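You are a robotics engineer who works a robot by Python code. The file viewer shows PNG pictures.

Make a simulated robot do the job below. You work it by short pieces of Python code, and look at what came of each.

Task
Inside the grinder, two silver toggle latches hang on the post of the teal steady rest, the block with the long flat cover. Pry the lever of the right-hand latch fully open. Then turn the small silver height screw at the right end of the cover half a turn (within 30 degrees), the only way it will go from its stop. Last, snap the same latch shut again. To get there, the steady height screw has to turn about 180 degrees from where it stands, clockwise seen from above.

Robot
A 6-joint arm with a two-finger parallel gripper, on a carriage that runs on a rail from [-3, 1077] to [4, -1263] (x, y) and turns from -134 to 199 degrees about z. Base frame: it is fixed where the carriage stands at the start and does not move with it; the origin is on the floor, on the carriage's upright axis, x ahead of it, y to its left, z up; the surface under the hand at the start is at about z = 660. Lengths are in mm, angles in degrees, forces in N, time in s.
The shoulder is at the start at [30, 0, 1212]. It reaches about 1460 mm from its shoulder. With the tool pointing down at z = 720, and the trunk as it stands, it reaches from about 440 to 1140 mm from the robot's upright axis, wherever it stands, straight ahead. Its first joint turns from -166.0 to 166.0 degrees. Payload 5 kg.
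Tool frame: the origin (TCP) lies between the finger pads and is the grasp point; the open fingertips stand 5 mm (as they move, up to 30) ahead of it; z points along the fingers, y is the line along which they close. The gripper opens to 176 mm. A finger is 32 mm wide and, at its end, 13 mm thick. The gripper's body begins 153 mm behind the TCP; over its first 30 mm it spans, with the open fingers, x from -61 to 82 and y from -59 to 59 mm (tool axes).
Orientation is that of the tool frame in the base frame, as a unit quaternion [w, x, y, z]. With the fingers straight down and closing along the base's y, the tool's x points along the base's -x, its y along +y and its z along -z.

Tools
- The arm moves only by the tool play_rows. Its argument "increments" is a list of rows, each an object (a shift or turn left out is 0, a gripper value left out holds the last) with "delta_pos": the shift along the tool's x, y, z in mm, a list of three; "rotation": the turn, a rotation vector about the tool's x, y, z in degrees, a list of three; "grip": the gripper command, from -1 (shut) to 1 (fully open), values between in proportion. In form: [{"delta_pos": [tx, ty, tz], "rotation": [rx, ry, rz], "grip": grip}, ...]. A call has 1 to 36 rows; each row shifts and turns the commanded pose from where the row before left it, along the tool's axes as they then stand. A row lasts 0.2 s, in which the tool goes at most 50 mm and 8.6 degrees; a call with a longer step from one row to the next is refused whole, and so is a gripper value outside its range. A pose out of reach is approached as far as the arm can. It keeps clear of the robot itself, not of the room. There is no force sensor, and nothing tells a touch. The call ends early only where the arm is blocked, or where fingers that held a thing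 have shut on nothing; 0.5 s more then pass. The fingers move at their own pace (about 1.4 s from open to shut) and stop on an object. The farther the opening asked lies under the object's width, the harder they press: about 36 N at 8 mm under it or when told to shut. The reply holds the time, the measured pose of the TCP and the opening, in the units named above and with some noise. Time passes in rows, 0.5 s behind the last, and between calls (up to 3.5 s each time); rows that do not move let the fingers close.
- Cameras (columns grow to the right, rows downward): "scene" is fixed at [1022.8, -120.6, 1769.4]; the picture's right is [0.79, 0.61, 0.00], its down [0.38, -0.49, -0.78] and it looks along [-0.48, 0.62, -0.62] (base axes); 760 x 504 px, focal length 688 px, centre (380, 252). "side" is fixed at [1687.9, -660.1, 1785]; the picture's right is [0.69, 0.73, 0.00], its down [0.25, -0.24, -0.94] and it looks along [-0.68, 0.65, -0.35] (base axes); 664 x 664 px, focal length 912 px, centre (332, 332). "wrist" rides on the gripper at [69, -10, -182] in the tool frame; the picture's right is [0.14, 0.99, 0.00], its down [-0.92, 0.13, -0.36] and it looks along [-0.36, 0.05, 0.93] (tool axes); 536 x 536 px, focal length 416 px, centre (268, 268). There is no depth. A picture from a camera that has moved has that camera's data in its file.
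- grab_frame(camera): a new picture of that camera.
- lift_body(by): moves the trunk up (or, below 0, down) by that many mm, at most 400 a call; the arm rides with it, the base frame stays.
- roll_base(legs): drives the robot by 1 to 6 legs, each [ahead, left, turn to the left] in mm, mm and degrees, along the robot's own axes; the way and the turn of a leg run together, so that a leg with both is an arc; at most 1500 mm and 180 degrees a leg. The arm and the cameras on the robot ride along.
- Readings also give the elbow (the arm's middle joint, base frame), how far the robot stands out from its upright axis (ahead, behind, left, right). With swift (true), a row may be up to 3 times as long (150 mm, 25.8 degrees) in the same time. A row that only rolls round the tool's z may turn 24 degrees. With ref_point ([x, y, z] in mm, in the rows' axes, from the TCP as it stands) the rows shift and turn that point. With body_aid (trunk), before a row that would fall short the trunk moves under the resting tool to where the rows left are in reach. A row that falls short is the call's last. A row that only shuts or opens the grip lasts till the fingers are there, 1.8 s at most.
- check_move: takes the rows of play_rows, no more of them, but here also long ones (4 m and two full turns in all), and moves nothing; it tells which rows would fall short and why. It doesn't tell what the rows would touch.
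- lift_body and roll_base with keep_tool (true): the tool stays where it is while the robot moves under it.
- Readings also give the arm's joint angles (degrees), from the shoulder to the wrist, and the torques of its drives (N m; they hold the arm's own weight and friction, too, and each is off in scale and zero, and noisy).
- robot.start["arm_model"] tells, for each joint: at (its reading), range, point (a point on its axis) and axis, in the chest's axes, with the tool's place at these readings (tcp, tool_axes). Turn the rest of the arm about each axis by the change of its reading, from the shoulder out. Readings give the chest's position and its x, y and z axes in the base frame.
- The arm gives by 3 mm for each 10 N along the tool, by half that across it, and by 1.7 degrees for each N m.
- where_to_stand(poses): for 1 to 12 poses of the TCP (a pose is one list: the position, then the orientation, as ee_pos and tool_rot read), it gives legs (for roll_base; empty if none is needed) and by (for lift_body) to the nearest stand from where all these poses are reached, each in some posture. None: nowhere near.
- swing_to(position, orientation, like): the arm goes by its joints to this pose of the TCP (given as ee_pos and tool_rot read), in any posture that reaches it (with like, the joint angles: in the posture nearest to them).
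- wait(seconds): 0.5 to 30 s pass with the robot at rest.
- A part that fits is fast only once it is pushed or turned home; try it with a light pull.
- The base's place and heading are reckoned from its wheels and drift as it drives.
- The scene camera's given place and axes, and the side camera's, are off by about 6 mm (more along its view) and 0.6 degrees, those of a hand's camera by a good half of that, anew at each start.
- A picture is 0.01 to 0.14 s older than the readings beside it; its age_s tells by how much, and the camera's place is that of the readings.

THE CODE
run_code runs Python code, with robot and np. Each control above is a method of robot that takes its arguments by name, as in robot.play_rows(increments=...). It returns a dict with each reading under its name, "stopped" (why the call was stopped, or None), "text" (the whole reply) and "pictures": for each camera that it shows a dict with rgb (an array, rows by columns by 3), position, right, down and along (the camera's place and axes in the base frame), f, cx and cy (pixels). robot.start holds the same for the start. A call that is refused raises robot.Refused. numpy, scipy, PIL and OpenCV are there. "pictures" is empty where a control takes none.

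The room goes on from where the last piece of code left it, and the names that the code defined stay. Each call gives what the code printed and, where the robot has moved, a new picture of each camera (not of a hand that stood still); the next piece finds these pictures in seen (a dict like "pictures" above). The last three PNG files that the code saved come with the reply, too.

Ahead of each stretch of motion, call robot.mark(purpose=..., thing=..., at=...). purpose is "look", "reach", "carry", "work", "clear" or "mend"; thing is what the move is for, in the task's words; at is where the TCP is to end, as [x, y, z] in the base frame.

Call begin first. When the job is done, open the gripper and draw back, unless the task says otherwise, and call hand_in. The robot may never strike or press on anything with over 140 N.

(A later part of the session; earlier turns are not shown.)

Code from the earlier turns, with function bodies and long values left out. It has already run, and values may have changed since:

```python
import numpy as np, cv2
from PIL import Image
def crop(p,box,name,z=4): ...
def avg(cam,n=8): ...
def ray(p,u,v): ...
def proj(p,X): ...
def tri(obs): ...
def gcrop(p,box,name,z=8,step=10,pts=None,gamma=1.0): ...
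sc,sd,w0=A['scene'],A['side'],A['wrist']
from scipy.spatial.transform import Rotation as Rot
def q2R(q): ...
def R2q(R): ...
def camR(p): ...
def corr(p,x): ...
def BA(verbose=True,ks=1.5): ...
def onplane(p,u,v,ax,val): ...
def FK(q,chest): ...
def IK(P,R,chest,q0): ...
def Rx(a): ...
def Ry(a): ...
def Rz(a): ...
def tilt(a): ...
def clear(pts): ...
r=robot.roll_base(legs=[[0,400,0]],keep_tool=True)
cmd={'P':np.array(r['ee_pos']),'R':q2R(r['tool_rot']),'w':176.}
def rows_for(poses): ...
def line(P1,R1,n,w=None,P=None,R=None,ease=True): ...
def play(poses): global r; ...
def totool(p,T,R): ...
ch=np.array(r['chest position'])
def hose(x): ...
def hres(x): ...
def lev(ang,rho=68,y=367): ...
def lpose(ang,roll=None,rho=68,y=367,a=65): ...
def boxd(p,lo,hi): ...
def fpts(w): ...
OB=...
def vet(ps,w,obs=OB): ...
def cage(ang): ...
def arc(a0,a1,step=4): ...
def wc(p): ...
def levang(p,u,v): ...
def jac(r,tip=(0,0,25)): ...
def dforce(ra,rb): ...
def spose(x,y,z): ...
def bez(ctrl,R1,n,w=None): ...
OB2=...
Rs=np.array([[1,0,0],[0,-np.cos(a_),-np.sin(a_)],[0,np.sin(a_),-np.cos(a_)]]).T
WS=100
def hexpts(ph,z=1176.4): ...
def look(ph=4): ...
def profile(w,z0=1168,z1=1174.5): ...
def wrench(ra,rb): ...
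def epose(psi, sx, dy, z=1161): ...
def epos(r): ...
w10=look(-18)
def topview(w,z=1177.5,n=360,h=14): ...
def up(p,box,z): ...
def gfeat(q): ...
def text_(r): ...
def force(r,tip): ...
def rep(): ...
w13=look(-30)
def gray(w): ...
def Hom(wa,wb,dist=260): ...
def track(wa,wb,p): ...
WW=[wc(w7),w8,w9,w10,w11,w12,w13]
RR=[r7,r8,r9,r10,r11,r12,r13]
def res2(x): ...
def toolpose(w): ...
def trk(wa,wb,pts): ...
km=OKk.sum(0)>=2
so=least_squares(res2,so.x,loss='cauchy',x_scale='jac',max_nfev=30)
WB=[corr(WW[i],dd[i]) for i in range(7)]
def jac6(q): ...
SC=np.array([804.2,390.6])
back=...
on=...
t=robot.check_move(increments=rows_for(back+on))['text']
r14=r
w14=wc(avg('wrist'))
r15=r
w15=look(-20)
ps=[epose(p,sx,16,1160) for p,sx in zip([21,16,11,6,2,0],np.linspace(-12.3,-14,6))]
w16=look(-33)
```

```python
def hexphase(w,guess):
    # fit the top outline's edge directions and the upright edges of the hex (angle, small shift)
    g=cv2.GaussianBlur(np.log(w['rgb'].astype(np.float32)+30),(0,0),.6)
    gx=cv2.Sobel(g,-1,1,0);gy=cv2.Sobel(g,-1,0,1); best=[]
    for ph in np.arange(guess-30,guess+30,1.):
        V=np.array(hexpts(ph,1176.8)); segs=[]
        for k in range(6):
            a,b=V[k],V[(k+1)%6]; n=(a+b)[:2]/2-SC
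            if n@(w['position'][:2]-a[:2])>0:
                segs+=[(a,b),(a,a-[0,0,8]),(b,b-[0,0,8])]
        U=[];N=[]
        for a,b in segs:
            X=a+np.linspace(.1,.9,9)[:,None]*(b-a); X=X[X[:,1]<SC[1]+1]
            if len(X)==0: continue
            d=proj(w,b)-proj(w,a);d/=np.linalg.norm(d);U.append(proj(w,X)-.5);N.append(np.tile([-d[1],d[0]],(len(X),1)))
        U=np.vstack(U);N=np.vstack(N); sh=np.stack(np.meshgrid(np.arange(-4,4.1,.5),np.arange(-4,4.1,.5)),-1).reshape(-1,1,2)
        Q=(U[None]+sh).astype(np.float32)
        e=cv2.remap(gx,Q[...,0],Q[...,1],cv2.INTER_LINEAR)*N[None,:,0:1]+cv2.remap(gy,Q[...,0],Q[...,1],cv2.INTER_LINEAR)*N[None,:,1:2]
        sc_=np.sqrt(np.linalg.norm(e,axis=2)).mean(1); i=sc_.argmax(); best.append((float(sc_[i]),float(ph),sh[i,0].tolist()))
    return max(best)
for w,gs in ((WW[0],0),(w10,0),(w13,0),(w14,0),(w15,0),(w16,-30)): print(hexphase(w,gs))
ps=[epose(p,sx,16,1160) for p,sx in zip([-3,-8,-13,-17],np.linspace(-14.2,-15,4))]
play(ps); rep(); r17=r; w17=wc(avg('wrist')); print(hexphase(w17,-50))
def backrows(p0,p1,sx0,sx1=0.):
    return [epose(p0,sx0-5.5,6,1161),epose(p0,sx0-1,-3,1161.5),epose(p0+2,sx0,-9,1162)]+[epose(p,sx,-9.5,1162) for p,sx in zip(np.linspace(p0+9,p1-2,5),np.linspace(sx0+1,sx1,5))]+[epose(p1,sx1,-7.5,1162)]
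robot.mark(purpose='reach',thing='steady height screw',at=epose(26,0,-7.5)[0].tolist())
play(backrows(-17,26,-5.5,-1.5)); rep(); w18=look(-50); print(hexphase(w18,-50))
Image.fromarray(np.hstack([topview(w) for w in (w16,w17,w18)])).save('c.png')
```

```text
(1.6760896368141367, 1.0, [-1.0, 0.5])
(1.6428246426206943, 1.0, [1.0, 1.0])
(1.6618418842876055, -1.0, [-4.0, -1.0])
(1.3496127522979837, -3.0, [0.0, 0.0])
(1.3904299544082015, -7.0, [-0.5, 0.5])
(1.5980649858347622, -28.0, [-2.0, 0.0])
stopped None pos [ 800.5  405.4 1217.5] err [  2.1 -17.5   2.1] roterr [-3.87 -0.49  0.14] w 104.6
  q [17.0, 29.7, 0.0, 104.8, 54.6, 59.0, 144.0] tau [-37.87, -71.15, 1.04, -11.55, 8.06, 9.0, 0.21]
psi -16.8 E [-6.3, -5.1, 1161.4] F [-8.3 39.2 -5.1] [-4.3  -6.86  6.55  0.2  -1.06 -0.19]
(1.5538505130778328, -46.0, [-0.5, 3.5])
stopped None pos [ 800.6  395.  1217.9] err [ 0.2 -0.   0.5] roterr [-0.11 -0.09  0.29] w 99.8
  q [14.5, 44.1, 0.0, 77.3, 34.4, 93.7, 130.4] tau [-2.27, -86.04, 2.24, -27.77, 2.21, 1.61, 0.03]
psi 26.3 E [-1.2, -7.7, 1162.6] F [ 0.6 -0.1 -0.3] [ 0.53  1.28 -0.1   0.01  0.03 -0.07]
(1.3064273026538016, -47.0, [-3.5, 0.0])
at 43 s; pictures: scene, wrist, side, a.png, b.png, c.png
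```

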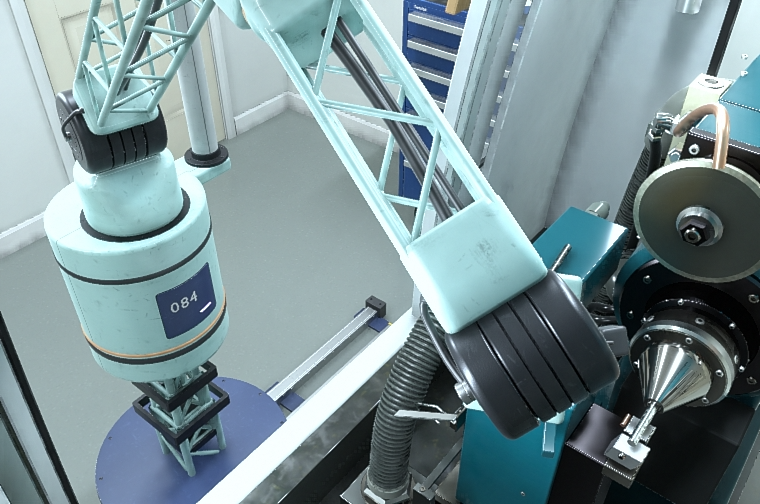

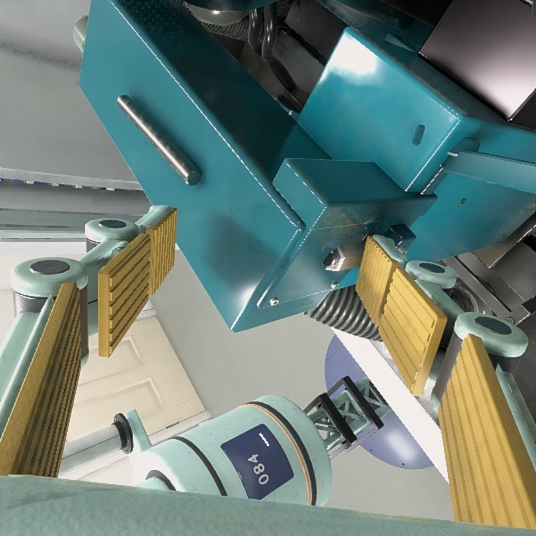

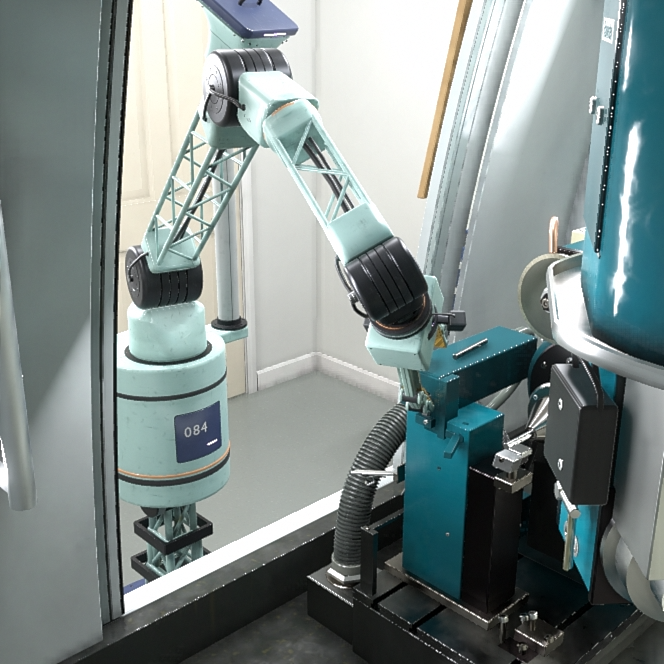

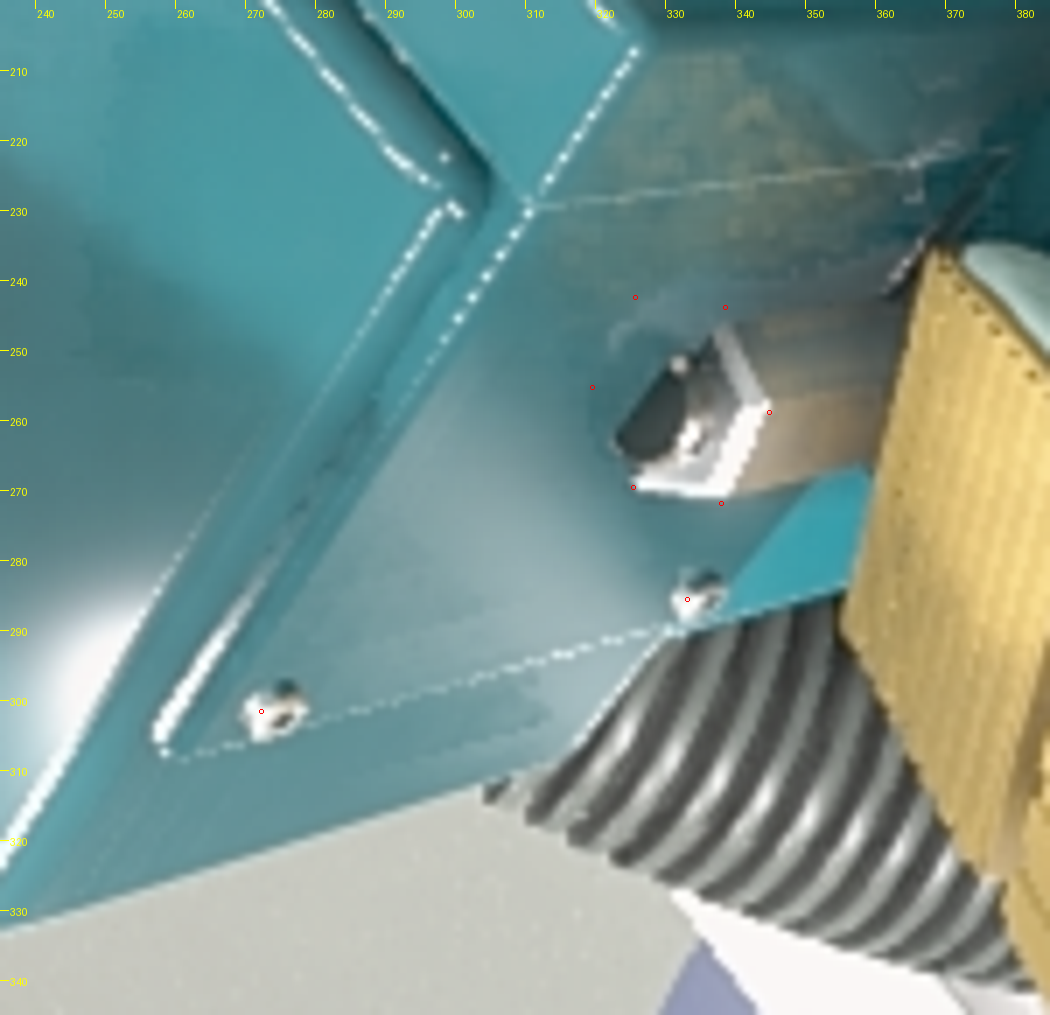

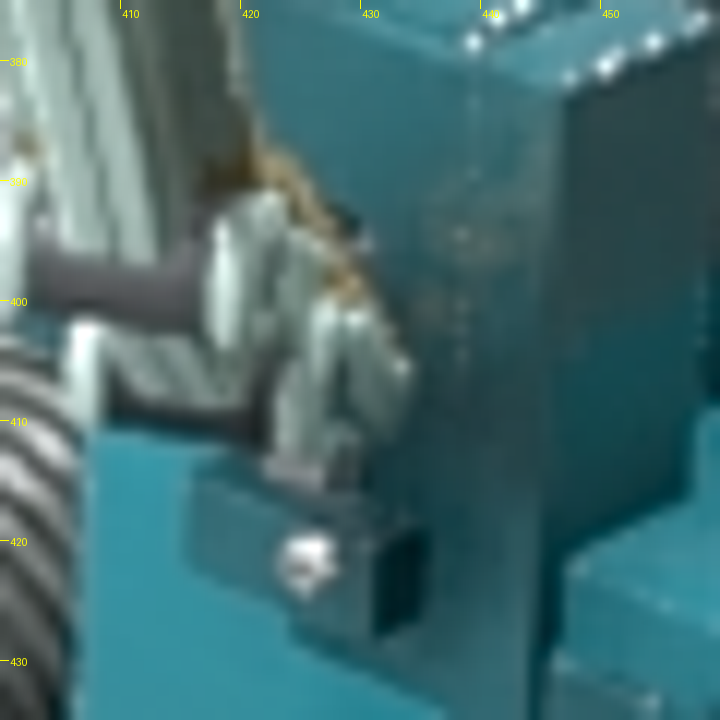

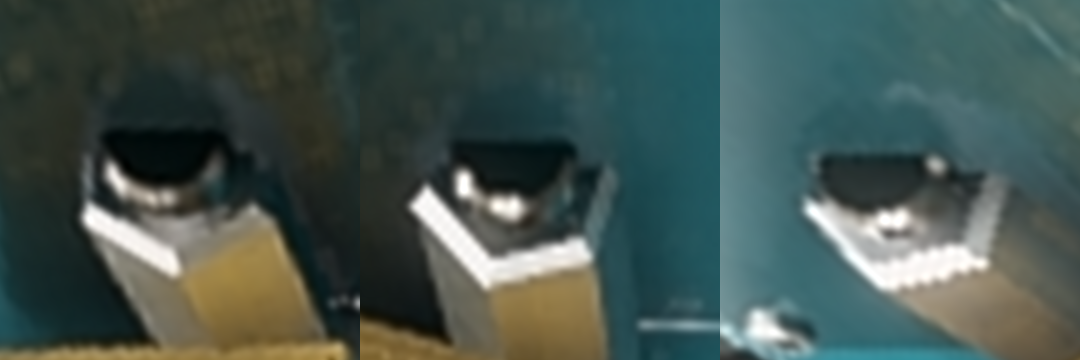

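```python
def stroke(p0,p1,th):
    robot.mark(purpose='work',thing='steady height screw',at=epose(p1,-5.5,-5)[0].tolist())
    play([epose(p0,sx,d,z) for sx,d,z in [(-2.5,-1,1161.5),(-5.5,6,1161),(-8.5,12,1160.5),(-11,15,1160)]]); rep()
    wa=wc(avg('wrist')); pa=hexphase(wa,th-10); print('after press',pa)
    psi,e=epos(r); assert e[0]>-9.5 and not r['stopped']
    n=int(np.ceil((p0-p1)/5.5))+1; v=np.ones(n);v[0]=v[-1]=.5;ts=np.cumsum(v)/v.sum()
    play([epose(p,np.interp(p,[-17,0,26],[-14,-13,-11]),15,1160) for p in p0+(p1-p0)*ts]); rep()
    wb=look(pa[1]+p1-p0); pb=hexphase(wb,pa[1]+(p1-p0)*.6); print('after swing',pb)
    return wa,wb
w19,w20=stroke(26,-17,-47)
Image.fromarray(np.hstack([topview(w) for w in (w18,w19,w20)])).save('c.png')
```

```text
stopped None pos [ 793.2  400.6 1216.8] err [ 11.2 -10.5   1.4] roterr [-2.37 -3.1   0.11] w 104.6
  q [13.9, 41.3, 0.0, 81.2, 33.5, 89.0, 129.1] tau [-24.52, -83.15, 1.23, -4.91, 4.48, 10.02, 0.89]
psi 26.2 E [-3.8, -4.3, 1160.7] F [-10.9  34.4  -5.7] [-2.01 -4.47  5.35  0.05 -1.14  0.28]
after press (1.3180447625702492, -67.0, [-2.5, 0.5])
stopped None pos [ 800.7  406.5 1218.3] err [  1.7 -15.1   2.9] roterr [-3.9  -0.43  0.31] w 104.6
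  q [17.0, 29.9, 0.0, 104.5, 54.3, 59.2, 144.1] tau [-36.91, -70.07, 1.09, -13.64, 7.41, 8.63, 0.6]
psi -16.6 E [-6.4, -4.0, 1162.2] F [-9.5 35.9 -4.6] [-5.5  -5.22  3.85  0.28 -1.26  0.13]
after swing (1.6139276050892977, -106.8, [-3.0, 0.5])
at 46 s; pictures: scene, wrist, side, a.png, b.png, c.png
```

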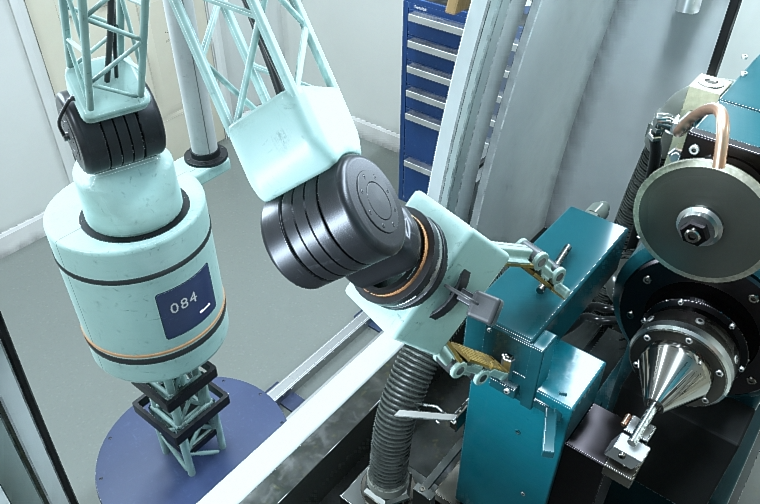

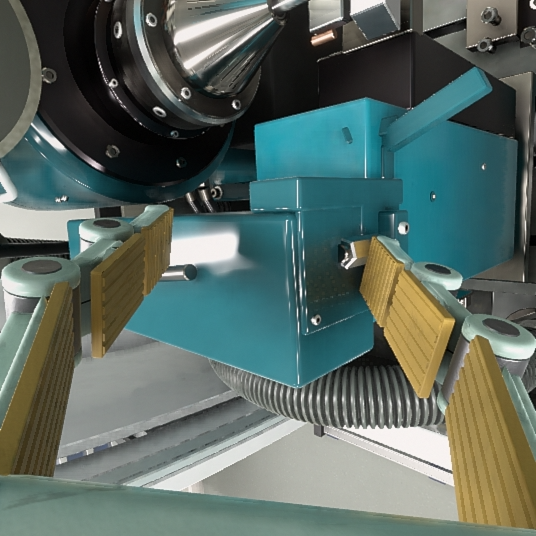

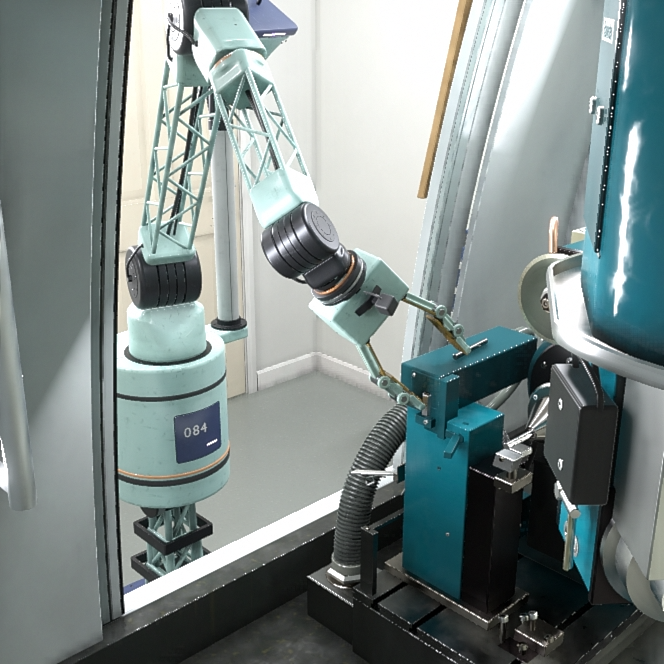

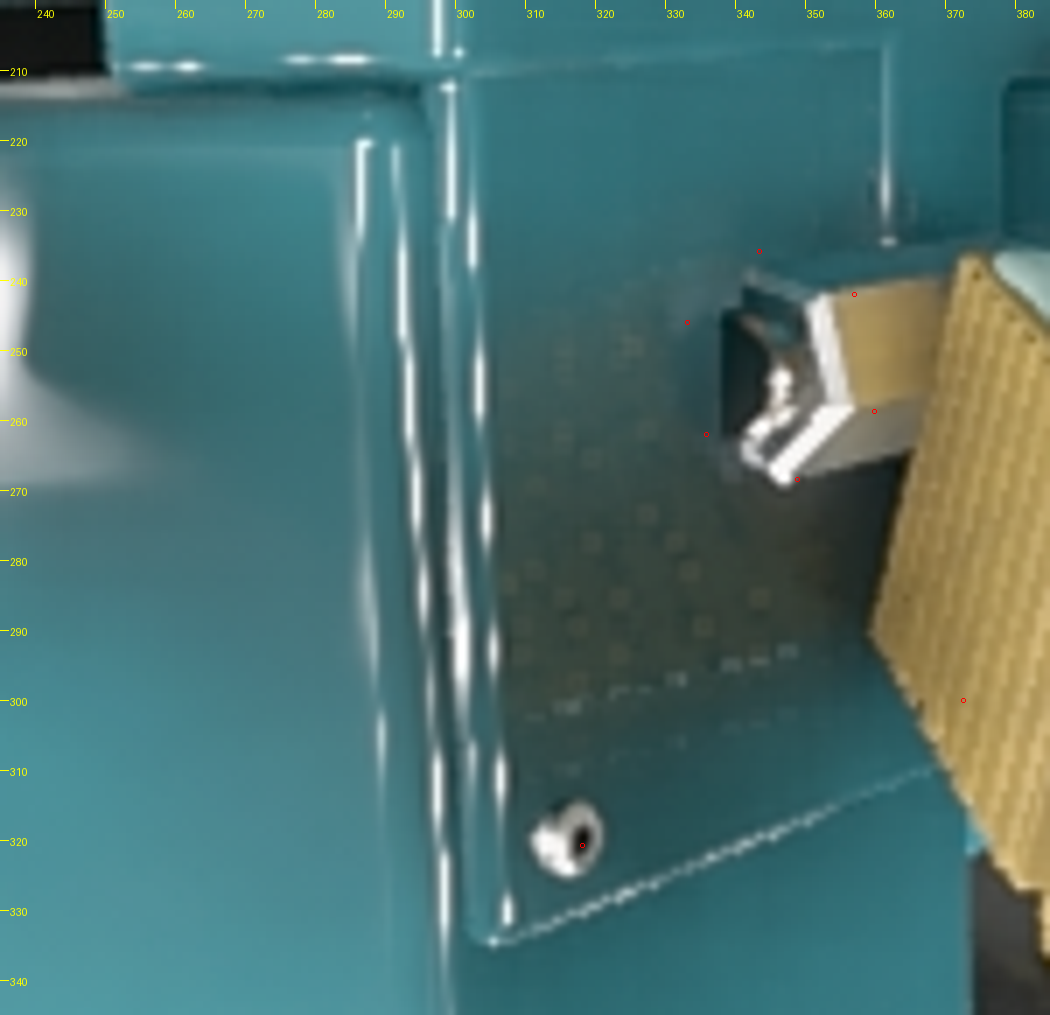

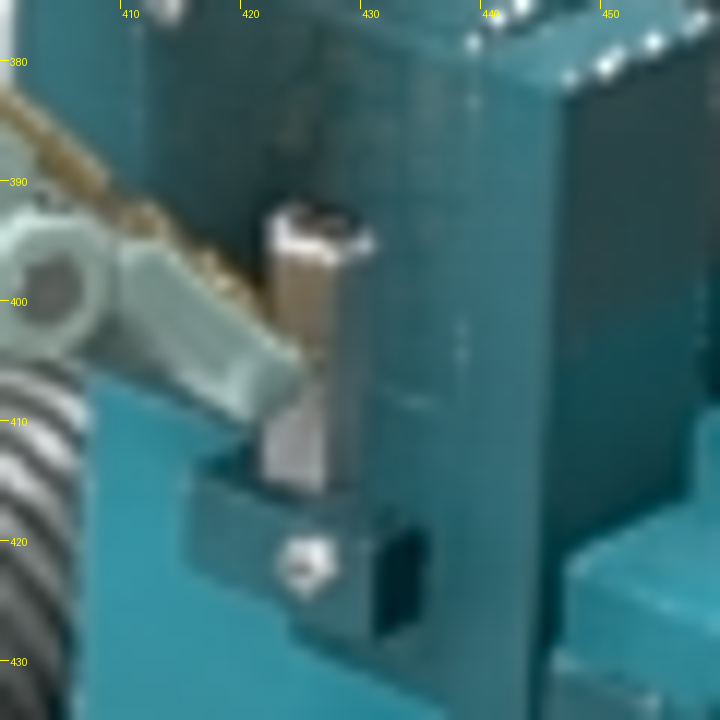

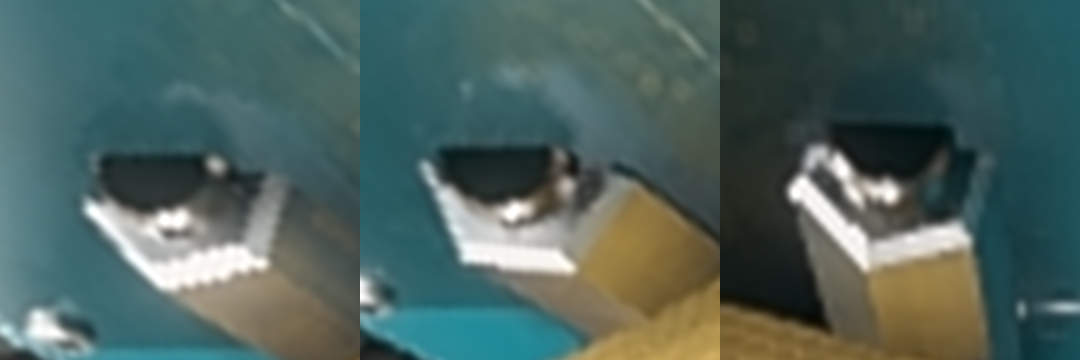

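```python
def stroke2(p0,p1,th,off):
    robot.mark(purpose='work',thing='steady height screw',at=epose(p1,-5.5+off,-5)[0].tolist())
    play([epose(p0,sx+off,d,z) for sx,d,z in [(-2.5,-1,1161.5),(-5.5,6,1161),(-8.5,12,1160.5),(-11.5,15,1160)]]); rep()
    wa=wc(avg('wrist')); pa=hexphase(wa,th-10); print('after press',pa)
    psi,e=epos(r); assert e[0]>-9.5 and not r['stopped'] and pa[1]<th-8
    n=int(np.ceil((p0-p1)/5.5))+1; v=np.ones(n);v[0]=v[-1]=.5;ts=np.cumsum(v)/v.sum()
    ps=[epose(p,off+np.interp(p,[-26,-17,0,22],[-14.3,-14,-13,-11.5]),15,1160) for p in p0+(p1-p0)*ts]
    play(ps); rep()
    wb=look(pa[1]+p1-p0); pb=hexphase(wb,round(pa[1]+(p1-p0)*.6)); print('after swing',pb)
    return wa,wb
P,R,_=epose(-26,-9,15,1160); q,e=IK(P,R,ch,r['joint angles']); cl=clear(FK(q,ch)[2]); print(q.round(),cl); assert cl.min()>120 and e<1
robot.mark(purpose='reach',thing='steady height screw',at=epose(22,4,-7.5)[0].tolist())
play(backrows(-17,22,-5.5,4)); rep(); w21=wc(avg('wrist')); ph=hexphase(w21,-107); print(ph)
w22,w23=stroke2(22,-26,ph[1],5.5)
Image.fromarray(np.hstack([topview(w) for w in (w21,w22,w23)])).save('c.png')
```

```text
[ 17.  29.   0. 109.  64.  55. 144.] [375. 273. 218.]
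stopped None pos [ 805.9  397.1 1217.7] err [ 0.1 -0.3  0.3] roterr [-0.12 -0.12  0.05] w 99.3
  q [15.0, 43.2, 0.0, 79.1, 36.4, 91.0, 132.3] tau [-3.12, -85.12, 1.38, -27.7, 2.29, 1.6, 0.02]
psi 22.0 E [4.1, -7.7, 1162.6] F [ 0.6  0.4 -0.5] [-0.01  0.99 -0.31 -0.02  0.04 -0.07]
(1.3050403222202829, -106.0, [-4.0, -1.0])
stopped None pos [ 797.6  403.8 1217.5] err [  9.5 -10.7   2.1] roterr [-2.61 -2.95  0.16] w 104.6
  q [14.2, 40.6, 0.0, 82.6, 35.3, 86.7, 131.2] tau [-26.31, -84.98, 0.19, -5.87, 5.68, 9.9, 0.82]
psi 22.2 E [0.6, -3.5, 1161.4] F [-9.8 34.5 -3.1] [-2.08 -5.06  5.98  0.02 -1.18  0.18]
after press (1.498102044621861, -129.0, [-0.5, -1.0])
stopped None pos [ 808.5  404.1 1216.9] err [ -0.1 -15.7   1.5] roterr [-3.79 -0.09  0.26] w 104.6
  q [16.8, 28.0, 0.0, 108.5, 60.1, 52.7, 145.8] tau [-38.94, -67.78, 0.65, -20.44, 7.46, 8.89, 1.1]
psi -25.7 E [-0.3, -4.0, 1160.8] F [-10.7  35.6  -1.4] [-7.82 -3.16  0.57  0.1  -1.26  0.45]
after swing (1.5148584359735089, -173.0, [0.5, 1.0])
at 52 s; pictures: scene, wrist, side, a.png, b.png, c.png
```

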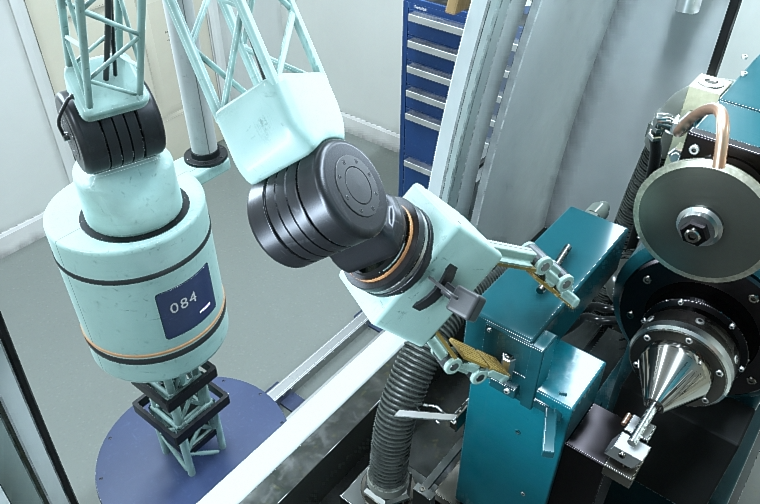

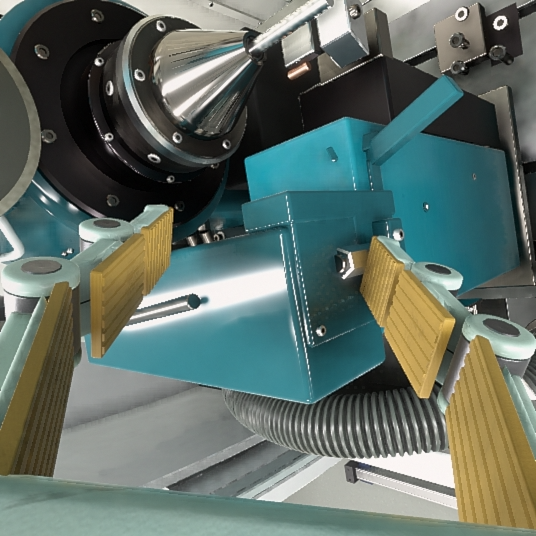

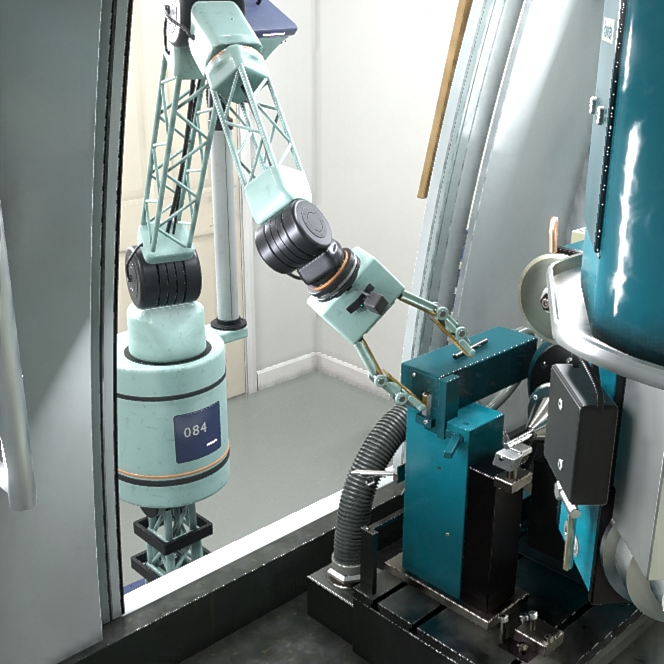

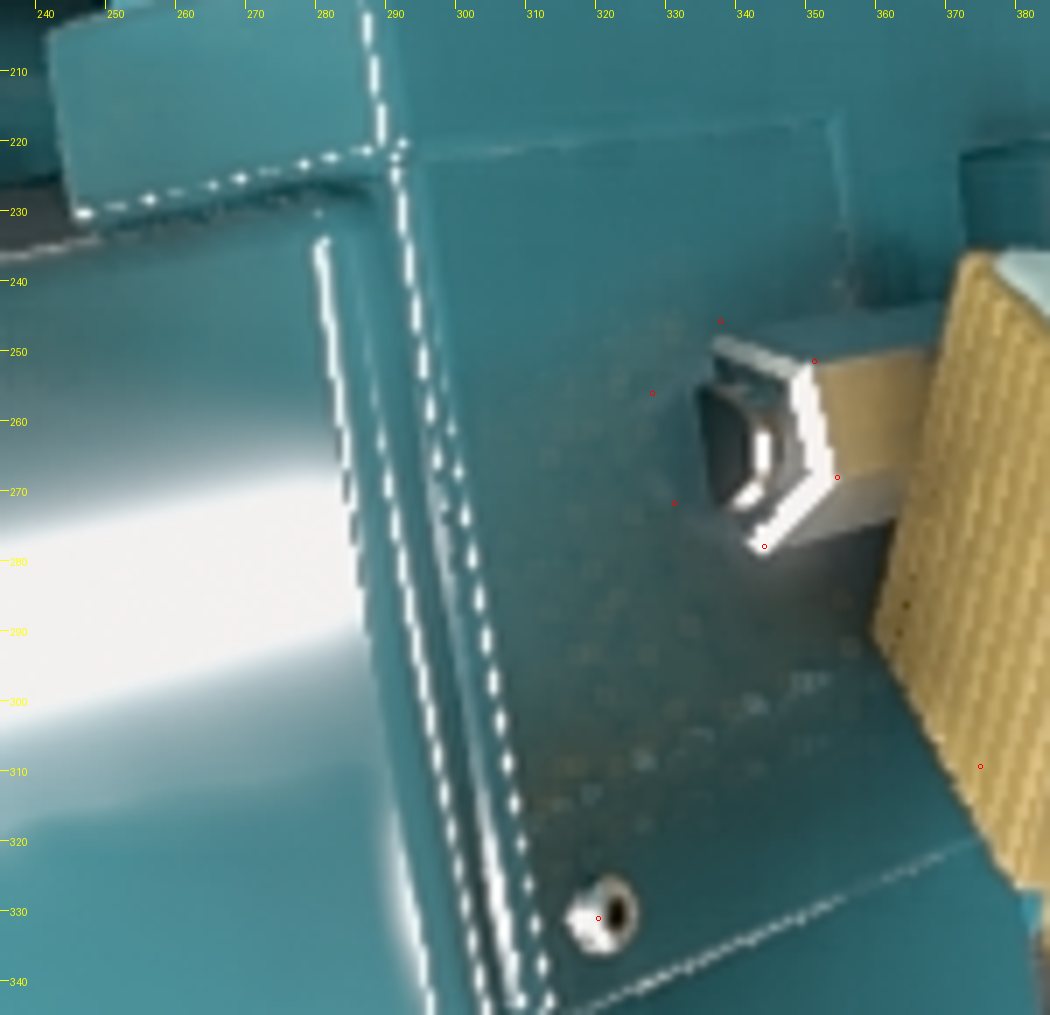

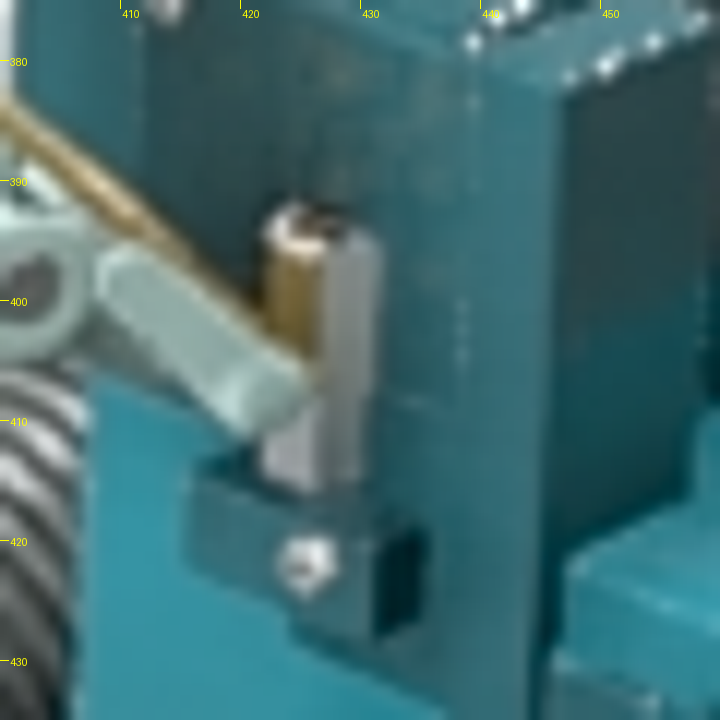

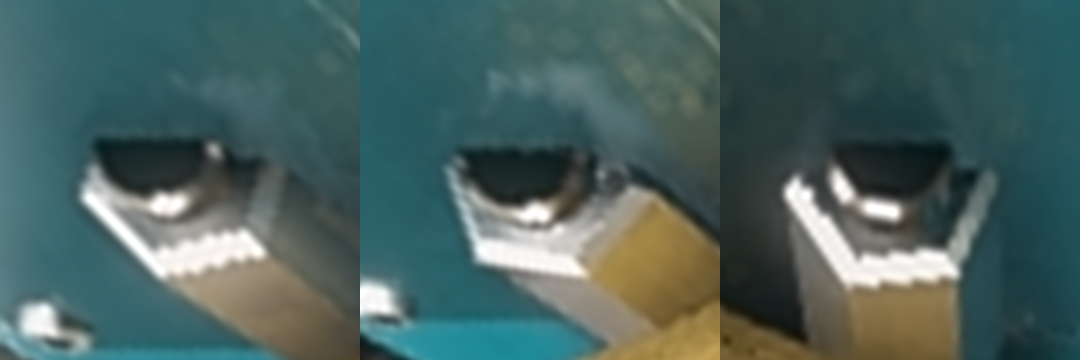

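```python
def cage2(ang):
    t=np.clip((ang-22)/25,0,1)
    return lpose(ang,max(ang-8,9),55+7*t,372.5,58+7*np.clip((ang-22)/60,0,1))
off=[epose(-26,-5.5,6,1161),epose(-26,-1,-3,1161.5),epose(-26,0,-14,1162)]
Pl,Rl=lpose(84.2,76.2,62,338,65)
save=dict(cmd); cmd['P'],cmd['R']=off[-1][0],off[-1][1]
go=bez([[775,290,1225],[700,262,1090],[696,270,1000],Pl],Rl,15)
cmd.update(save)
wnow=100.; out=[]; started=False; mo={k:1e9 for k in OB2}; q=r['joint angles']; mc=1e9
for P,R,_ in go:
    if started: wnow=max(18,wnow-18)
    for ww in ({wnow,18} if started else {wnow}):
        fp=P+fpts(ww)@R.T
        for k in OB2: mo[k]=round(min(mo[k],float(boxd(fp,*OB2[k]))),1)
    out.append((P,R,18 if started else None))
    if (P+fpts(100)@R.T)[:,1].max()<388: started=True
    q,e=IK(P,R,ch,q); mc=min(mc,clear(FK(q,ch)[2]).min())
print(mo,mc,[o[2] for o in out]); t=robot.check_move(increments=rows_for(off+out))['text']; print(t)
for a in (40,30,24,20,16.5):
    P,R=cage2(a); fp=P+fpts(18)@R.T; print(a,{k:round(float(boxd(fp,*v)),1) for k,v in OB.items()})
assert mc>=85 and min(mo.values())>=1.5 and 'every row' in t
robot.mark(purpose='clear',thing='steady height screw',at=off[-1][0].tolist())
play(off); w24=wc(avg('wrist')); print(hexphase(w24,-175))
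robot.mark(purpose='reach',thing='lever of the right-hand latch',at=cage2(84.2)[0].tolist())
play(out); w25=wc(avg('wrist'))
gcrop(w25,(200,60,380,280),'a.png',5,gamma=.7,pts=[lev(a,75.5,353.2) for a in (75,80,85,90)])
```

```text
{'cover': 12.6, 'tower': 29.6, 'screw': 12.9, 'brk': 16.2, 'tl': 59.0, 'lever': 8.3, 'pin': 33.9} 46.0 [None, None, None, None, 18, 18, 18, 18, 18, 18, 18, 18, 18, 18, 18]
every row is in reach
40 {'post': 9.0, 'bar': 12.0, 'bail': 3.5, 'cheek': 34.0}
30 {'post': 11.8, 'bar': 7.8, 'bail': 3.2, 'cheek': 31.4}
24 {'post': 14.5, 'bar': 3.1, 'bail': 3.1, 'cheek': 30.1}
20 {'post': 16.1, 'bar': 3.5, 'bail': 3.0, 'cheek': 29.8}
16.5 {'post': 16.7, 'bar': 3.4, 'bail': 3.9, 'cheek': 30.1}
Traceback (most recent call last):
  File "code42", line 22, in <module>
    assert mc>=85 and min(mo.values())>=1.5 and 'every row' in t
           ^^^^^^^^^^^^^^^^^^^^^^^^^^^^^^^^^^^^^^^^^^^^^^^^^^^^^
AssertionError
at 52 s; pictures: scene, wrist, side
```

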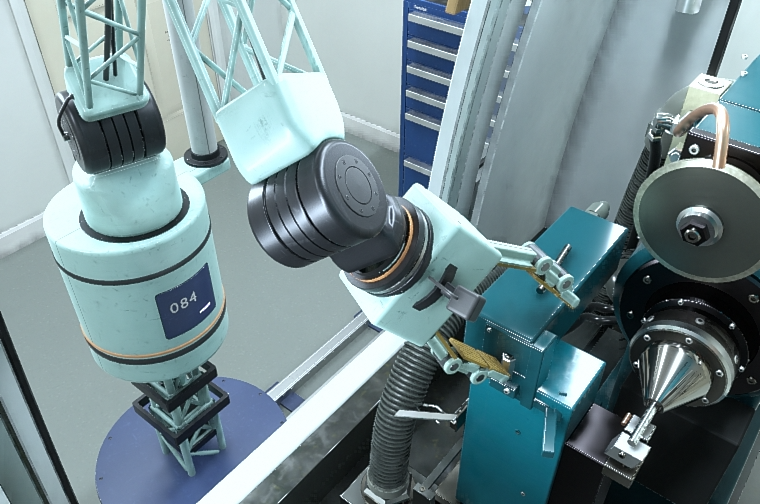

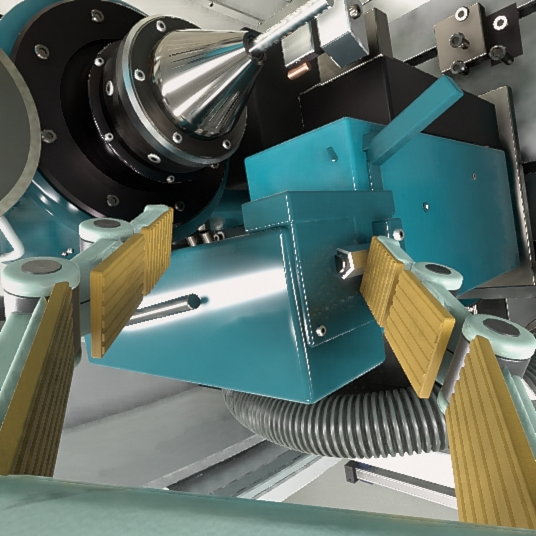

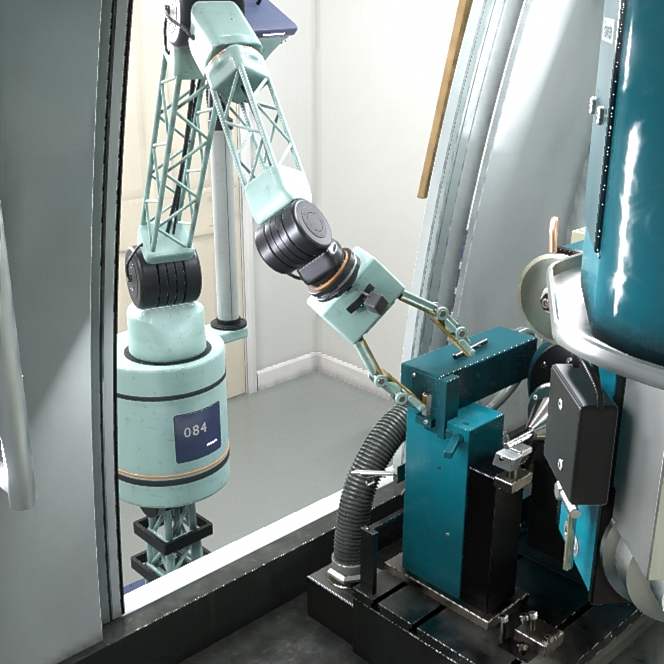

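```python
from scipy.spatial.transform import RotationSpline
from scipy.interpolate import PchipInterpolator
Pl,Rl=lpose(84.2,76.2,62,334,65)
def spline(keys,n):
    tt=[k[0] for k in keys]; pp=PchipInterpolator(tt,np.array([k[1] for k in keys],float)); rs=RotationSpline(tt,Rot.from_matrix([k[2] for k in keys]))
    v=np.ones(n);v[0]=v[-1]=.5
    return [(pp(t),rs(t).as_matrix(),None) for t in np.cumsum(v)/v.sum()]
go=spline([(0,off[-1][0],off[-1][1]),(.33,[795,328,1205],Rz(-3)@Rs),(.68,[738,312,1100],Rz(12)@Rx(14)@Rs),(1,Pl,Rl)],14)
wnow=100.; out=[]; started=False; mo={k:1e9 for k in OB2}; q=r['joint angles']; mcs=[]
for P,R,_ in go:
    if started: wnow=max(18,wnow-14)
    for ww in ({wnow,18} if started else {wnow}):
        fp=P+fpts(ww)@R.T
        for k in OB2: mo[k]=round(min(mo[k],float(boxd(fp,*OB2[k]))),1)
    out.append((P,R,18 if started else None))
    if (P+fpts(100)@R.T)[:,1].max()<390: started=True
    q,e=IK(P,R,ch,q); mcs.append(float(clear(FK(q,ch)[2]).min()))
print(mo,mcs,[o[2] for o in out]); rw=rows_for(off+out); t=robot.check_move(increments=rw)['text']; print(t,max(np.linalg.norm(x['rotation']) for x in rw))
assert min(mcs)>=90 and min(mo.values())>=8 and 'every row' in t and max(np.linalg.norm(x['rotation']) for x in rw)<8.5
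robot.mark(purpose='clear',thing='steady height screw',at=off[-1][0].tolist())
play(off); w24=wc(avg('wrist')); print(hexphase(w24,-175))
robot.mark(purpose='reach',thing='lever of the right-hand latch',at=cage2(84.2)[0].tolist())
play(out); w25=wc(avg('wrist'))
gcrop(w25,(200,60,380,280),'a.png',5,gamma=.7,pts=[lev(a,75.5,353.2) for a in (75,80,85,90)])
sd25=avg('side');sc25=avg('scene')
Image.fromarray(np.hstack([up(p,(416,387,438,422),14) for p in (sd,sd25)]+[up(p,(496,348,520,383),14) for p in (sc,sc25)])).save('b.png')
```

```text
{'cover': 8.2, 'tower': 27.9, 'screw': 9.1, 'brk': 13.9, 'tl': 53.6, 'lever': 12.3, 'pin': 30.4} [179.0, 163.0, 151.0, 144.0, 140.0, 135.0, 128.0, 120.0, 112.0, 106.0, 103.0, 105.0, 110.0, 114.0] [None, None, None, None, None, None, 18, 18, 18, 18, 18, 18, 18, 18]
every row is in reach 7.504335953670297
stopped None pos [ 803.9  391.  1217.4] err [ 0.1  1.1 -0. ] roterr [0.09 0.02 0.33] w 99.7
  q [19.3, 29.2, 0.0, 108.4, 62.2, 56.6, 143.5] tau [-1.92, -67.53, 1.1, -25.07, 2.24, 1.31, 0.14]
(1.4305210969517816, -173.0, [-1.5, 1.5])
stopped None pos [693.7 306.3 996.1] err [ 1.3 -1.   0.4] roterr [ 0.21 -0.04  0.29] w 17.9
  q [26.4, 67.9, 0.0, 82.1, 41.3, 107.4, 96.7] tau [-2.55, -94.74, 2.33, -16.84, 1.5, 2.61, 0.02]
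at 57 s; pictures: scene, wrist, side, a.png, b.png
```

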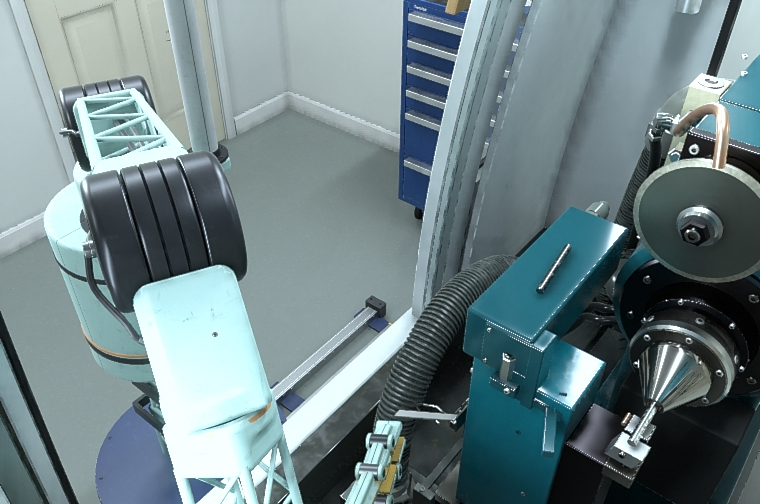

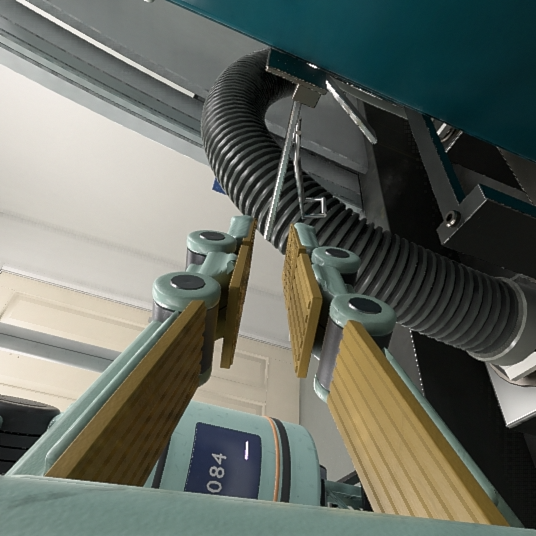

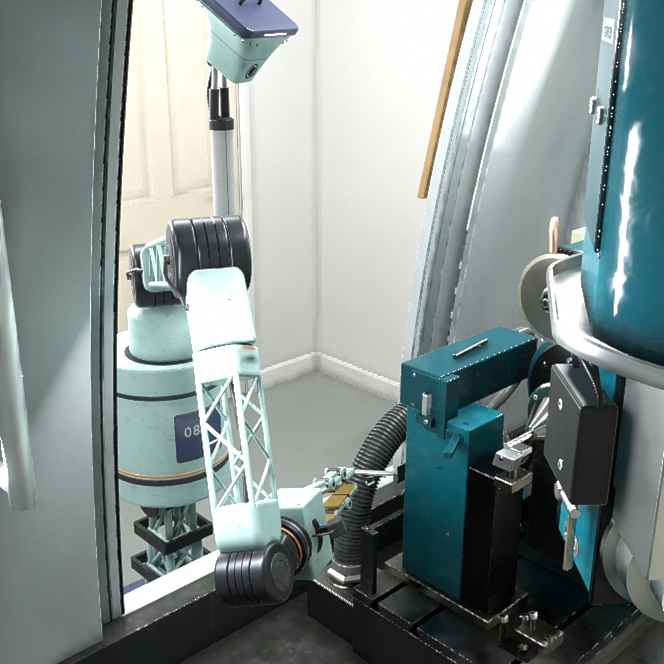

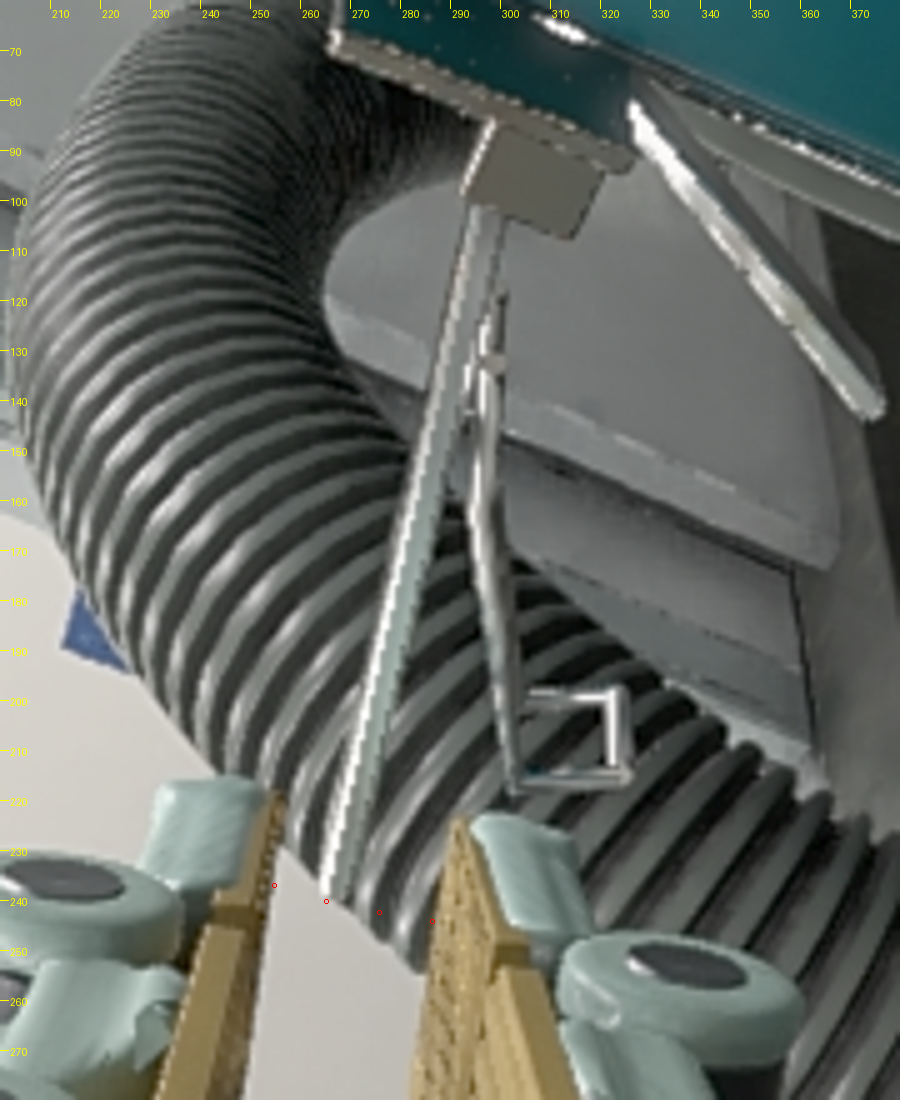

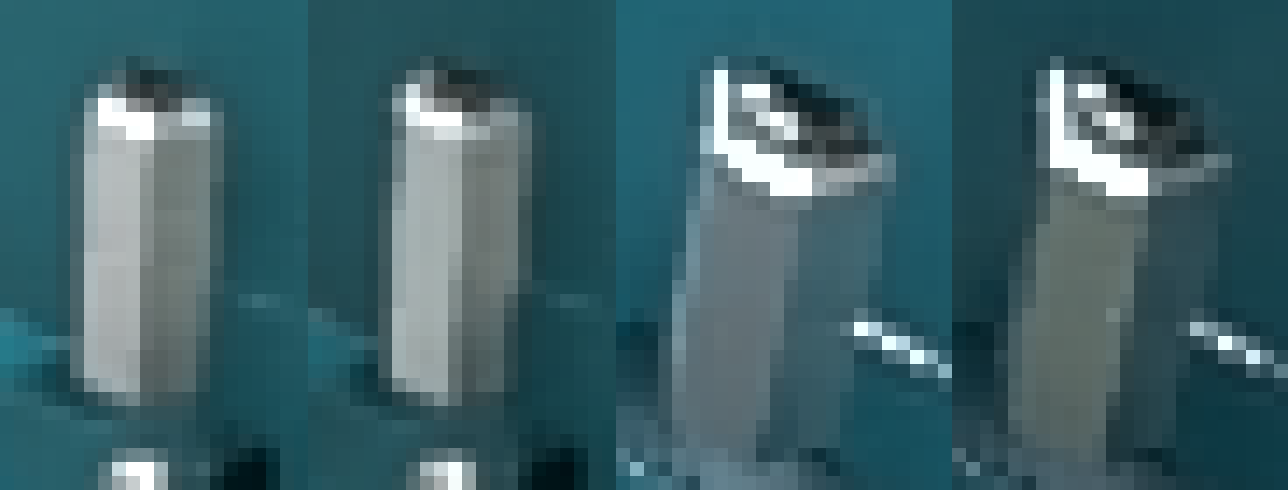

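```python
Pi,Ri=cage2(84.2)
ins=line(Pi,Ri,3)
dn=[(*cage2(a),None) for a in list(np.linspace(80,26,13))+[22.5,20,18.5]]
mc,mo,t=vet(ins+dn,18); assert mc>=100 and min(mo.values())>=2.8 and 'every row' in t
play(ins)
robot.mark(purpose='work',thing='lever of the right-hand latch',at=dn[-1][0].tolist())
play(dn); print('F',force(r,[0,0,25])[0].round(1))
w26=wc(avg('wrist')); sc26=avg('scene')
gcrop(w26,(200,100,380,310),'a.png',5,gamma=.7,pts=[lev(a,76,353.5) for a in (18.8,23.8,28.8,33.8)])
gcrop(sc26,(370,380,500,504),'b.png',7,gamma=.7)
```

```text
door 123.0 {'post': 8.4, 'bar': 3.4, 'bail': 3.0, 'cheek': 29.8} every row is in reach [25. 56.  0. 99. 50. 74. 35.]
stopped None pos [692.8 344.9 994.9] err [ 0.4 -0.9 -0.8] roterr [0.18 0.04 0.36] w 17.9
  q [24.1, 67.1, 0.0, 84.9, 43.0, 105.2, 96.2] tau [-2.96, -93.0, 1.42, -17.05, 1.55, 2.69, 0.01]
stopped None pos [726.7 347.4 963.8] err [-0.7 -0.1  1.6] roterr [0.35 0.3  0.57] w 18.6
  q [24.7, 55.8, 0.0, 98.7, 49.3, 74.3, 34.9] tau [-3.32, -88.39, 0.68, -18.81, 2.07, 1.47, 0.17]
F [ 2.8 -1.9 -0.7]
at 62 s; pictures: scene, wrist, side, a.png, b.png
```

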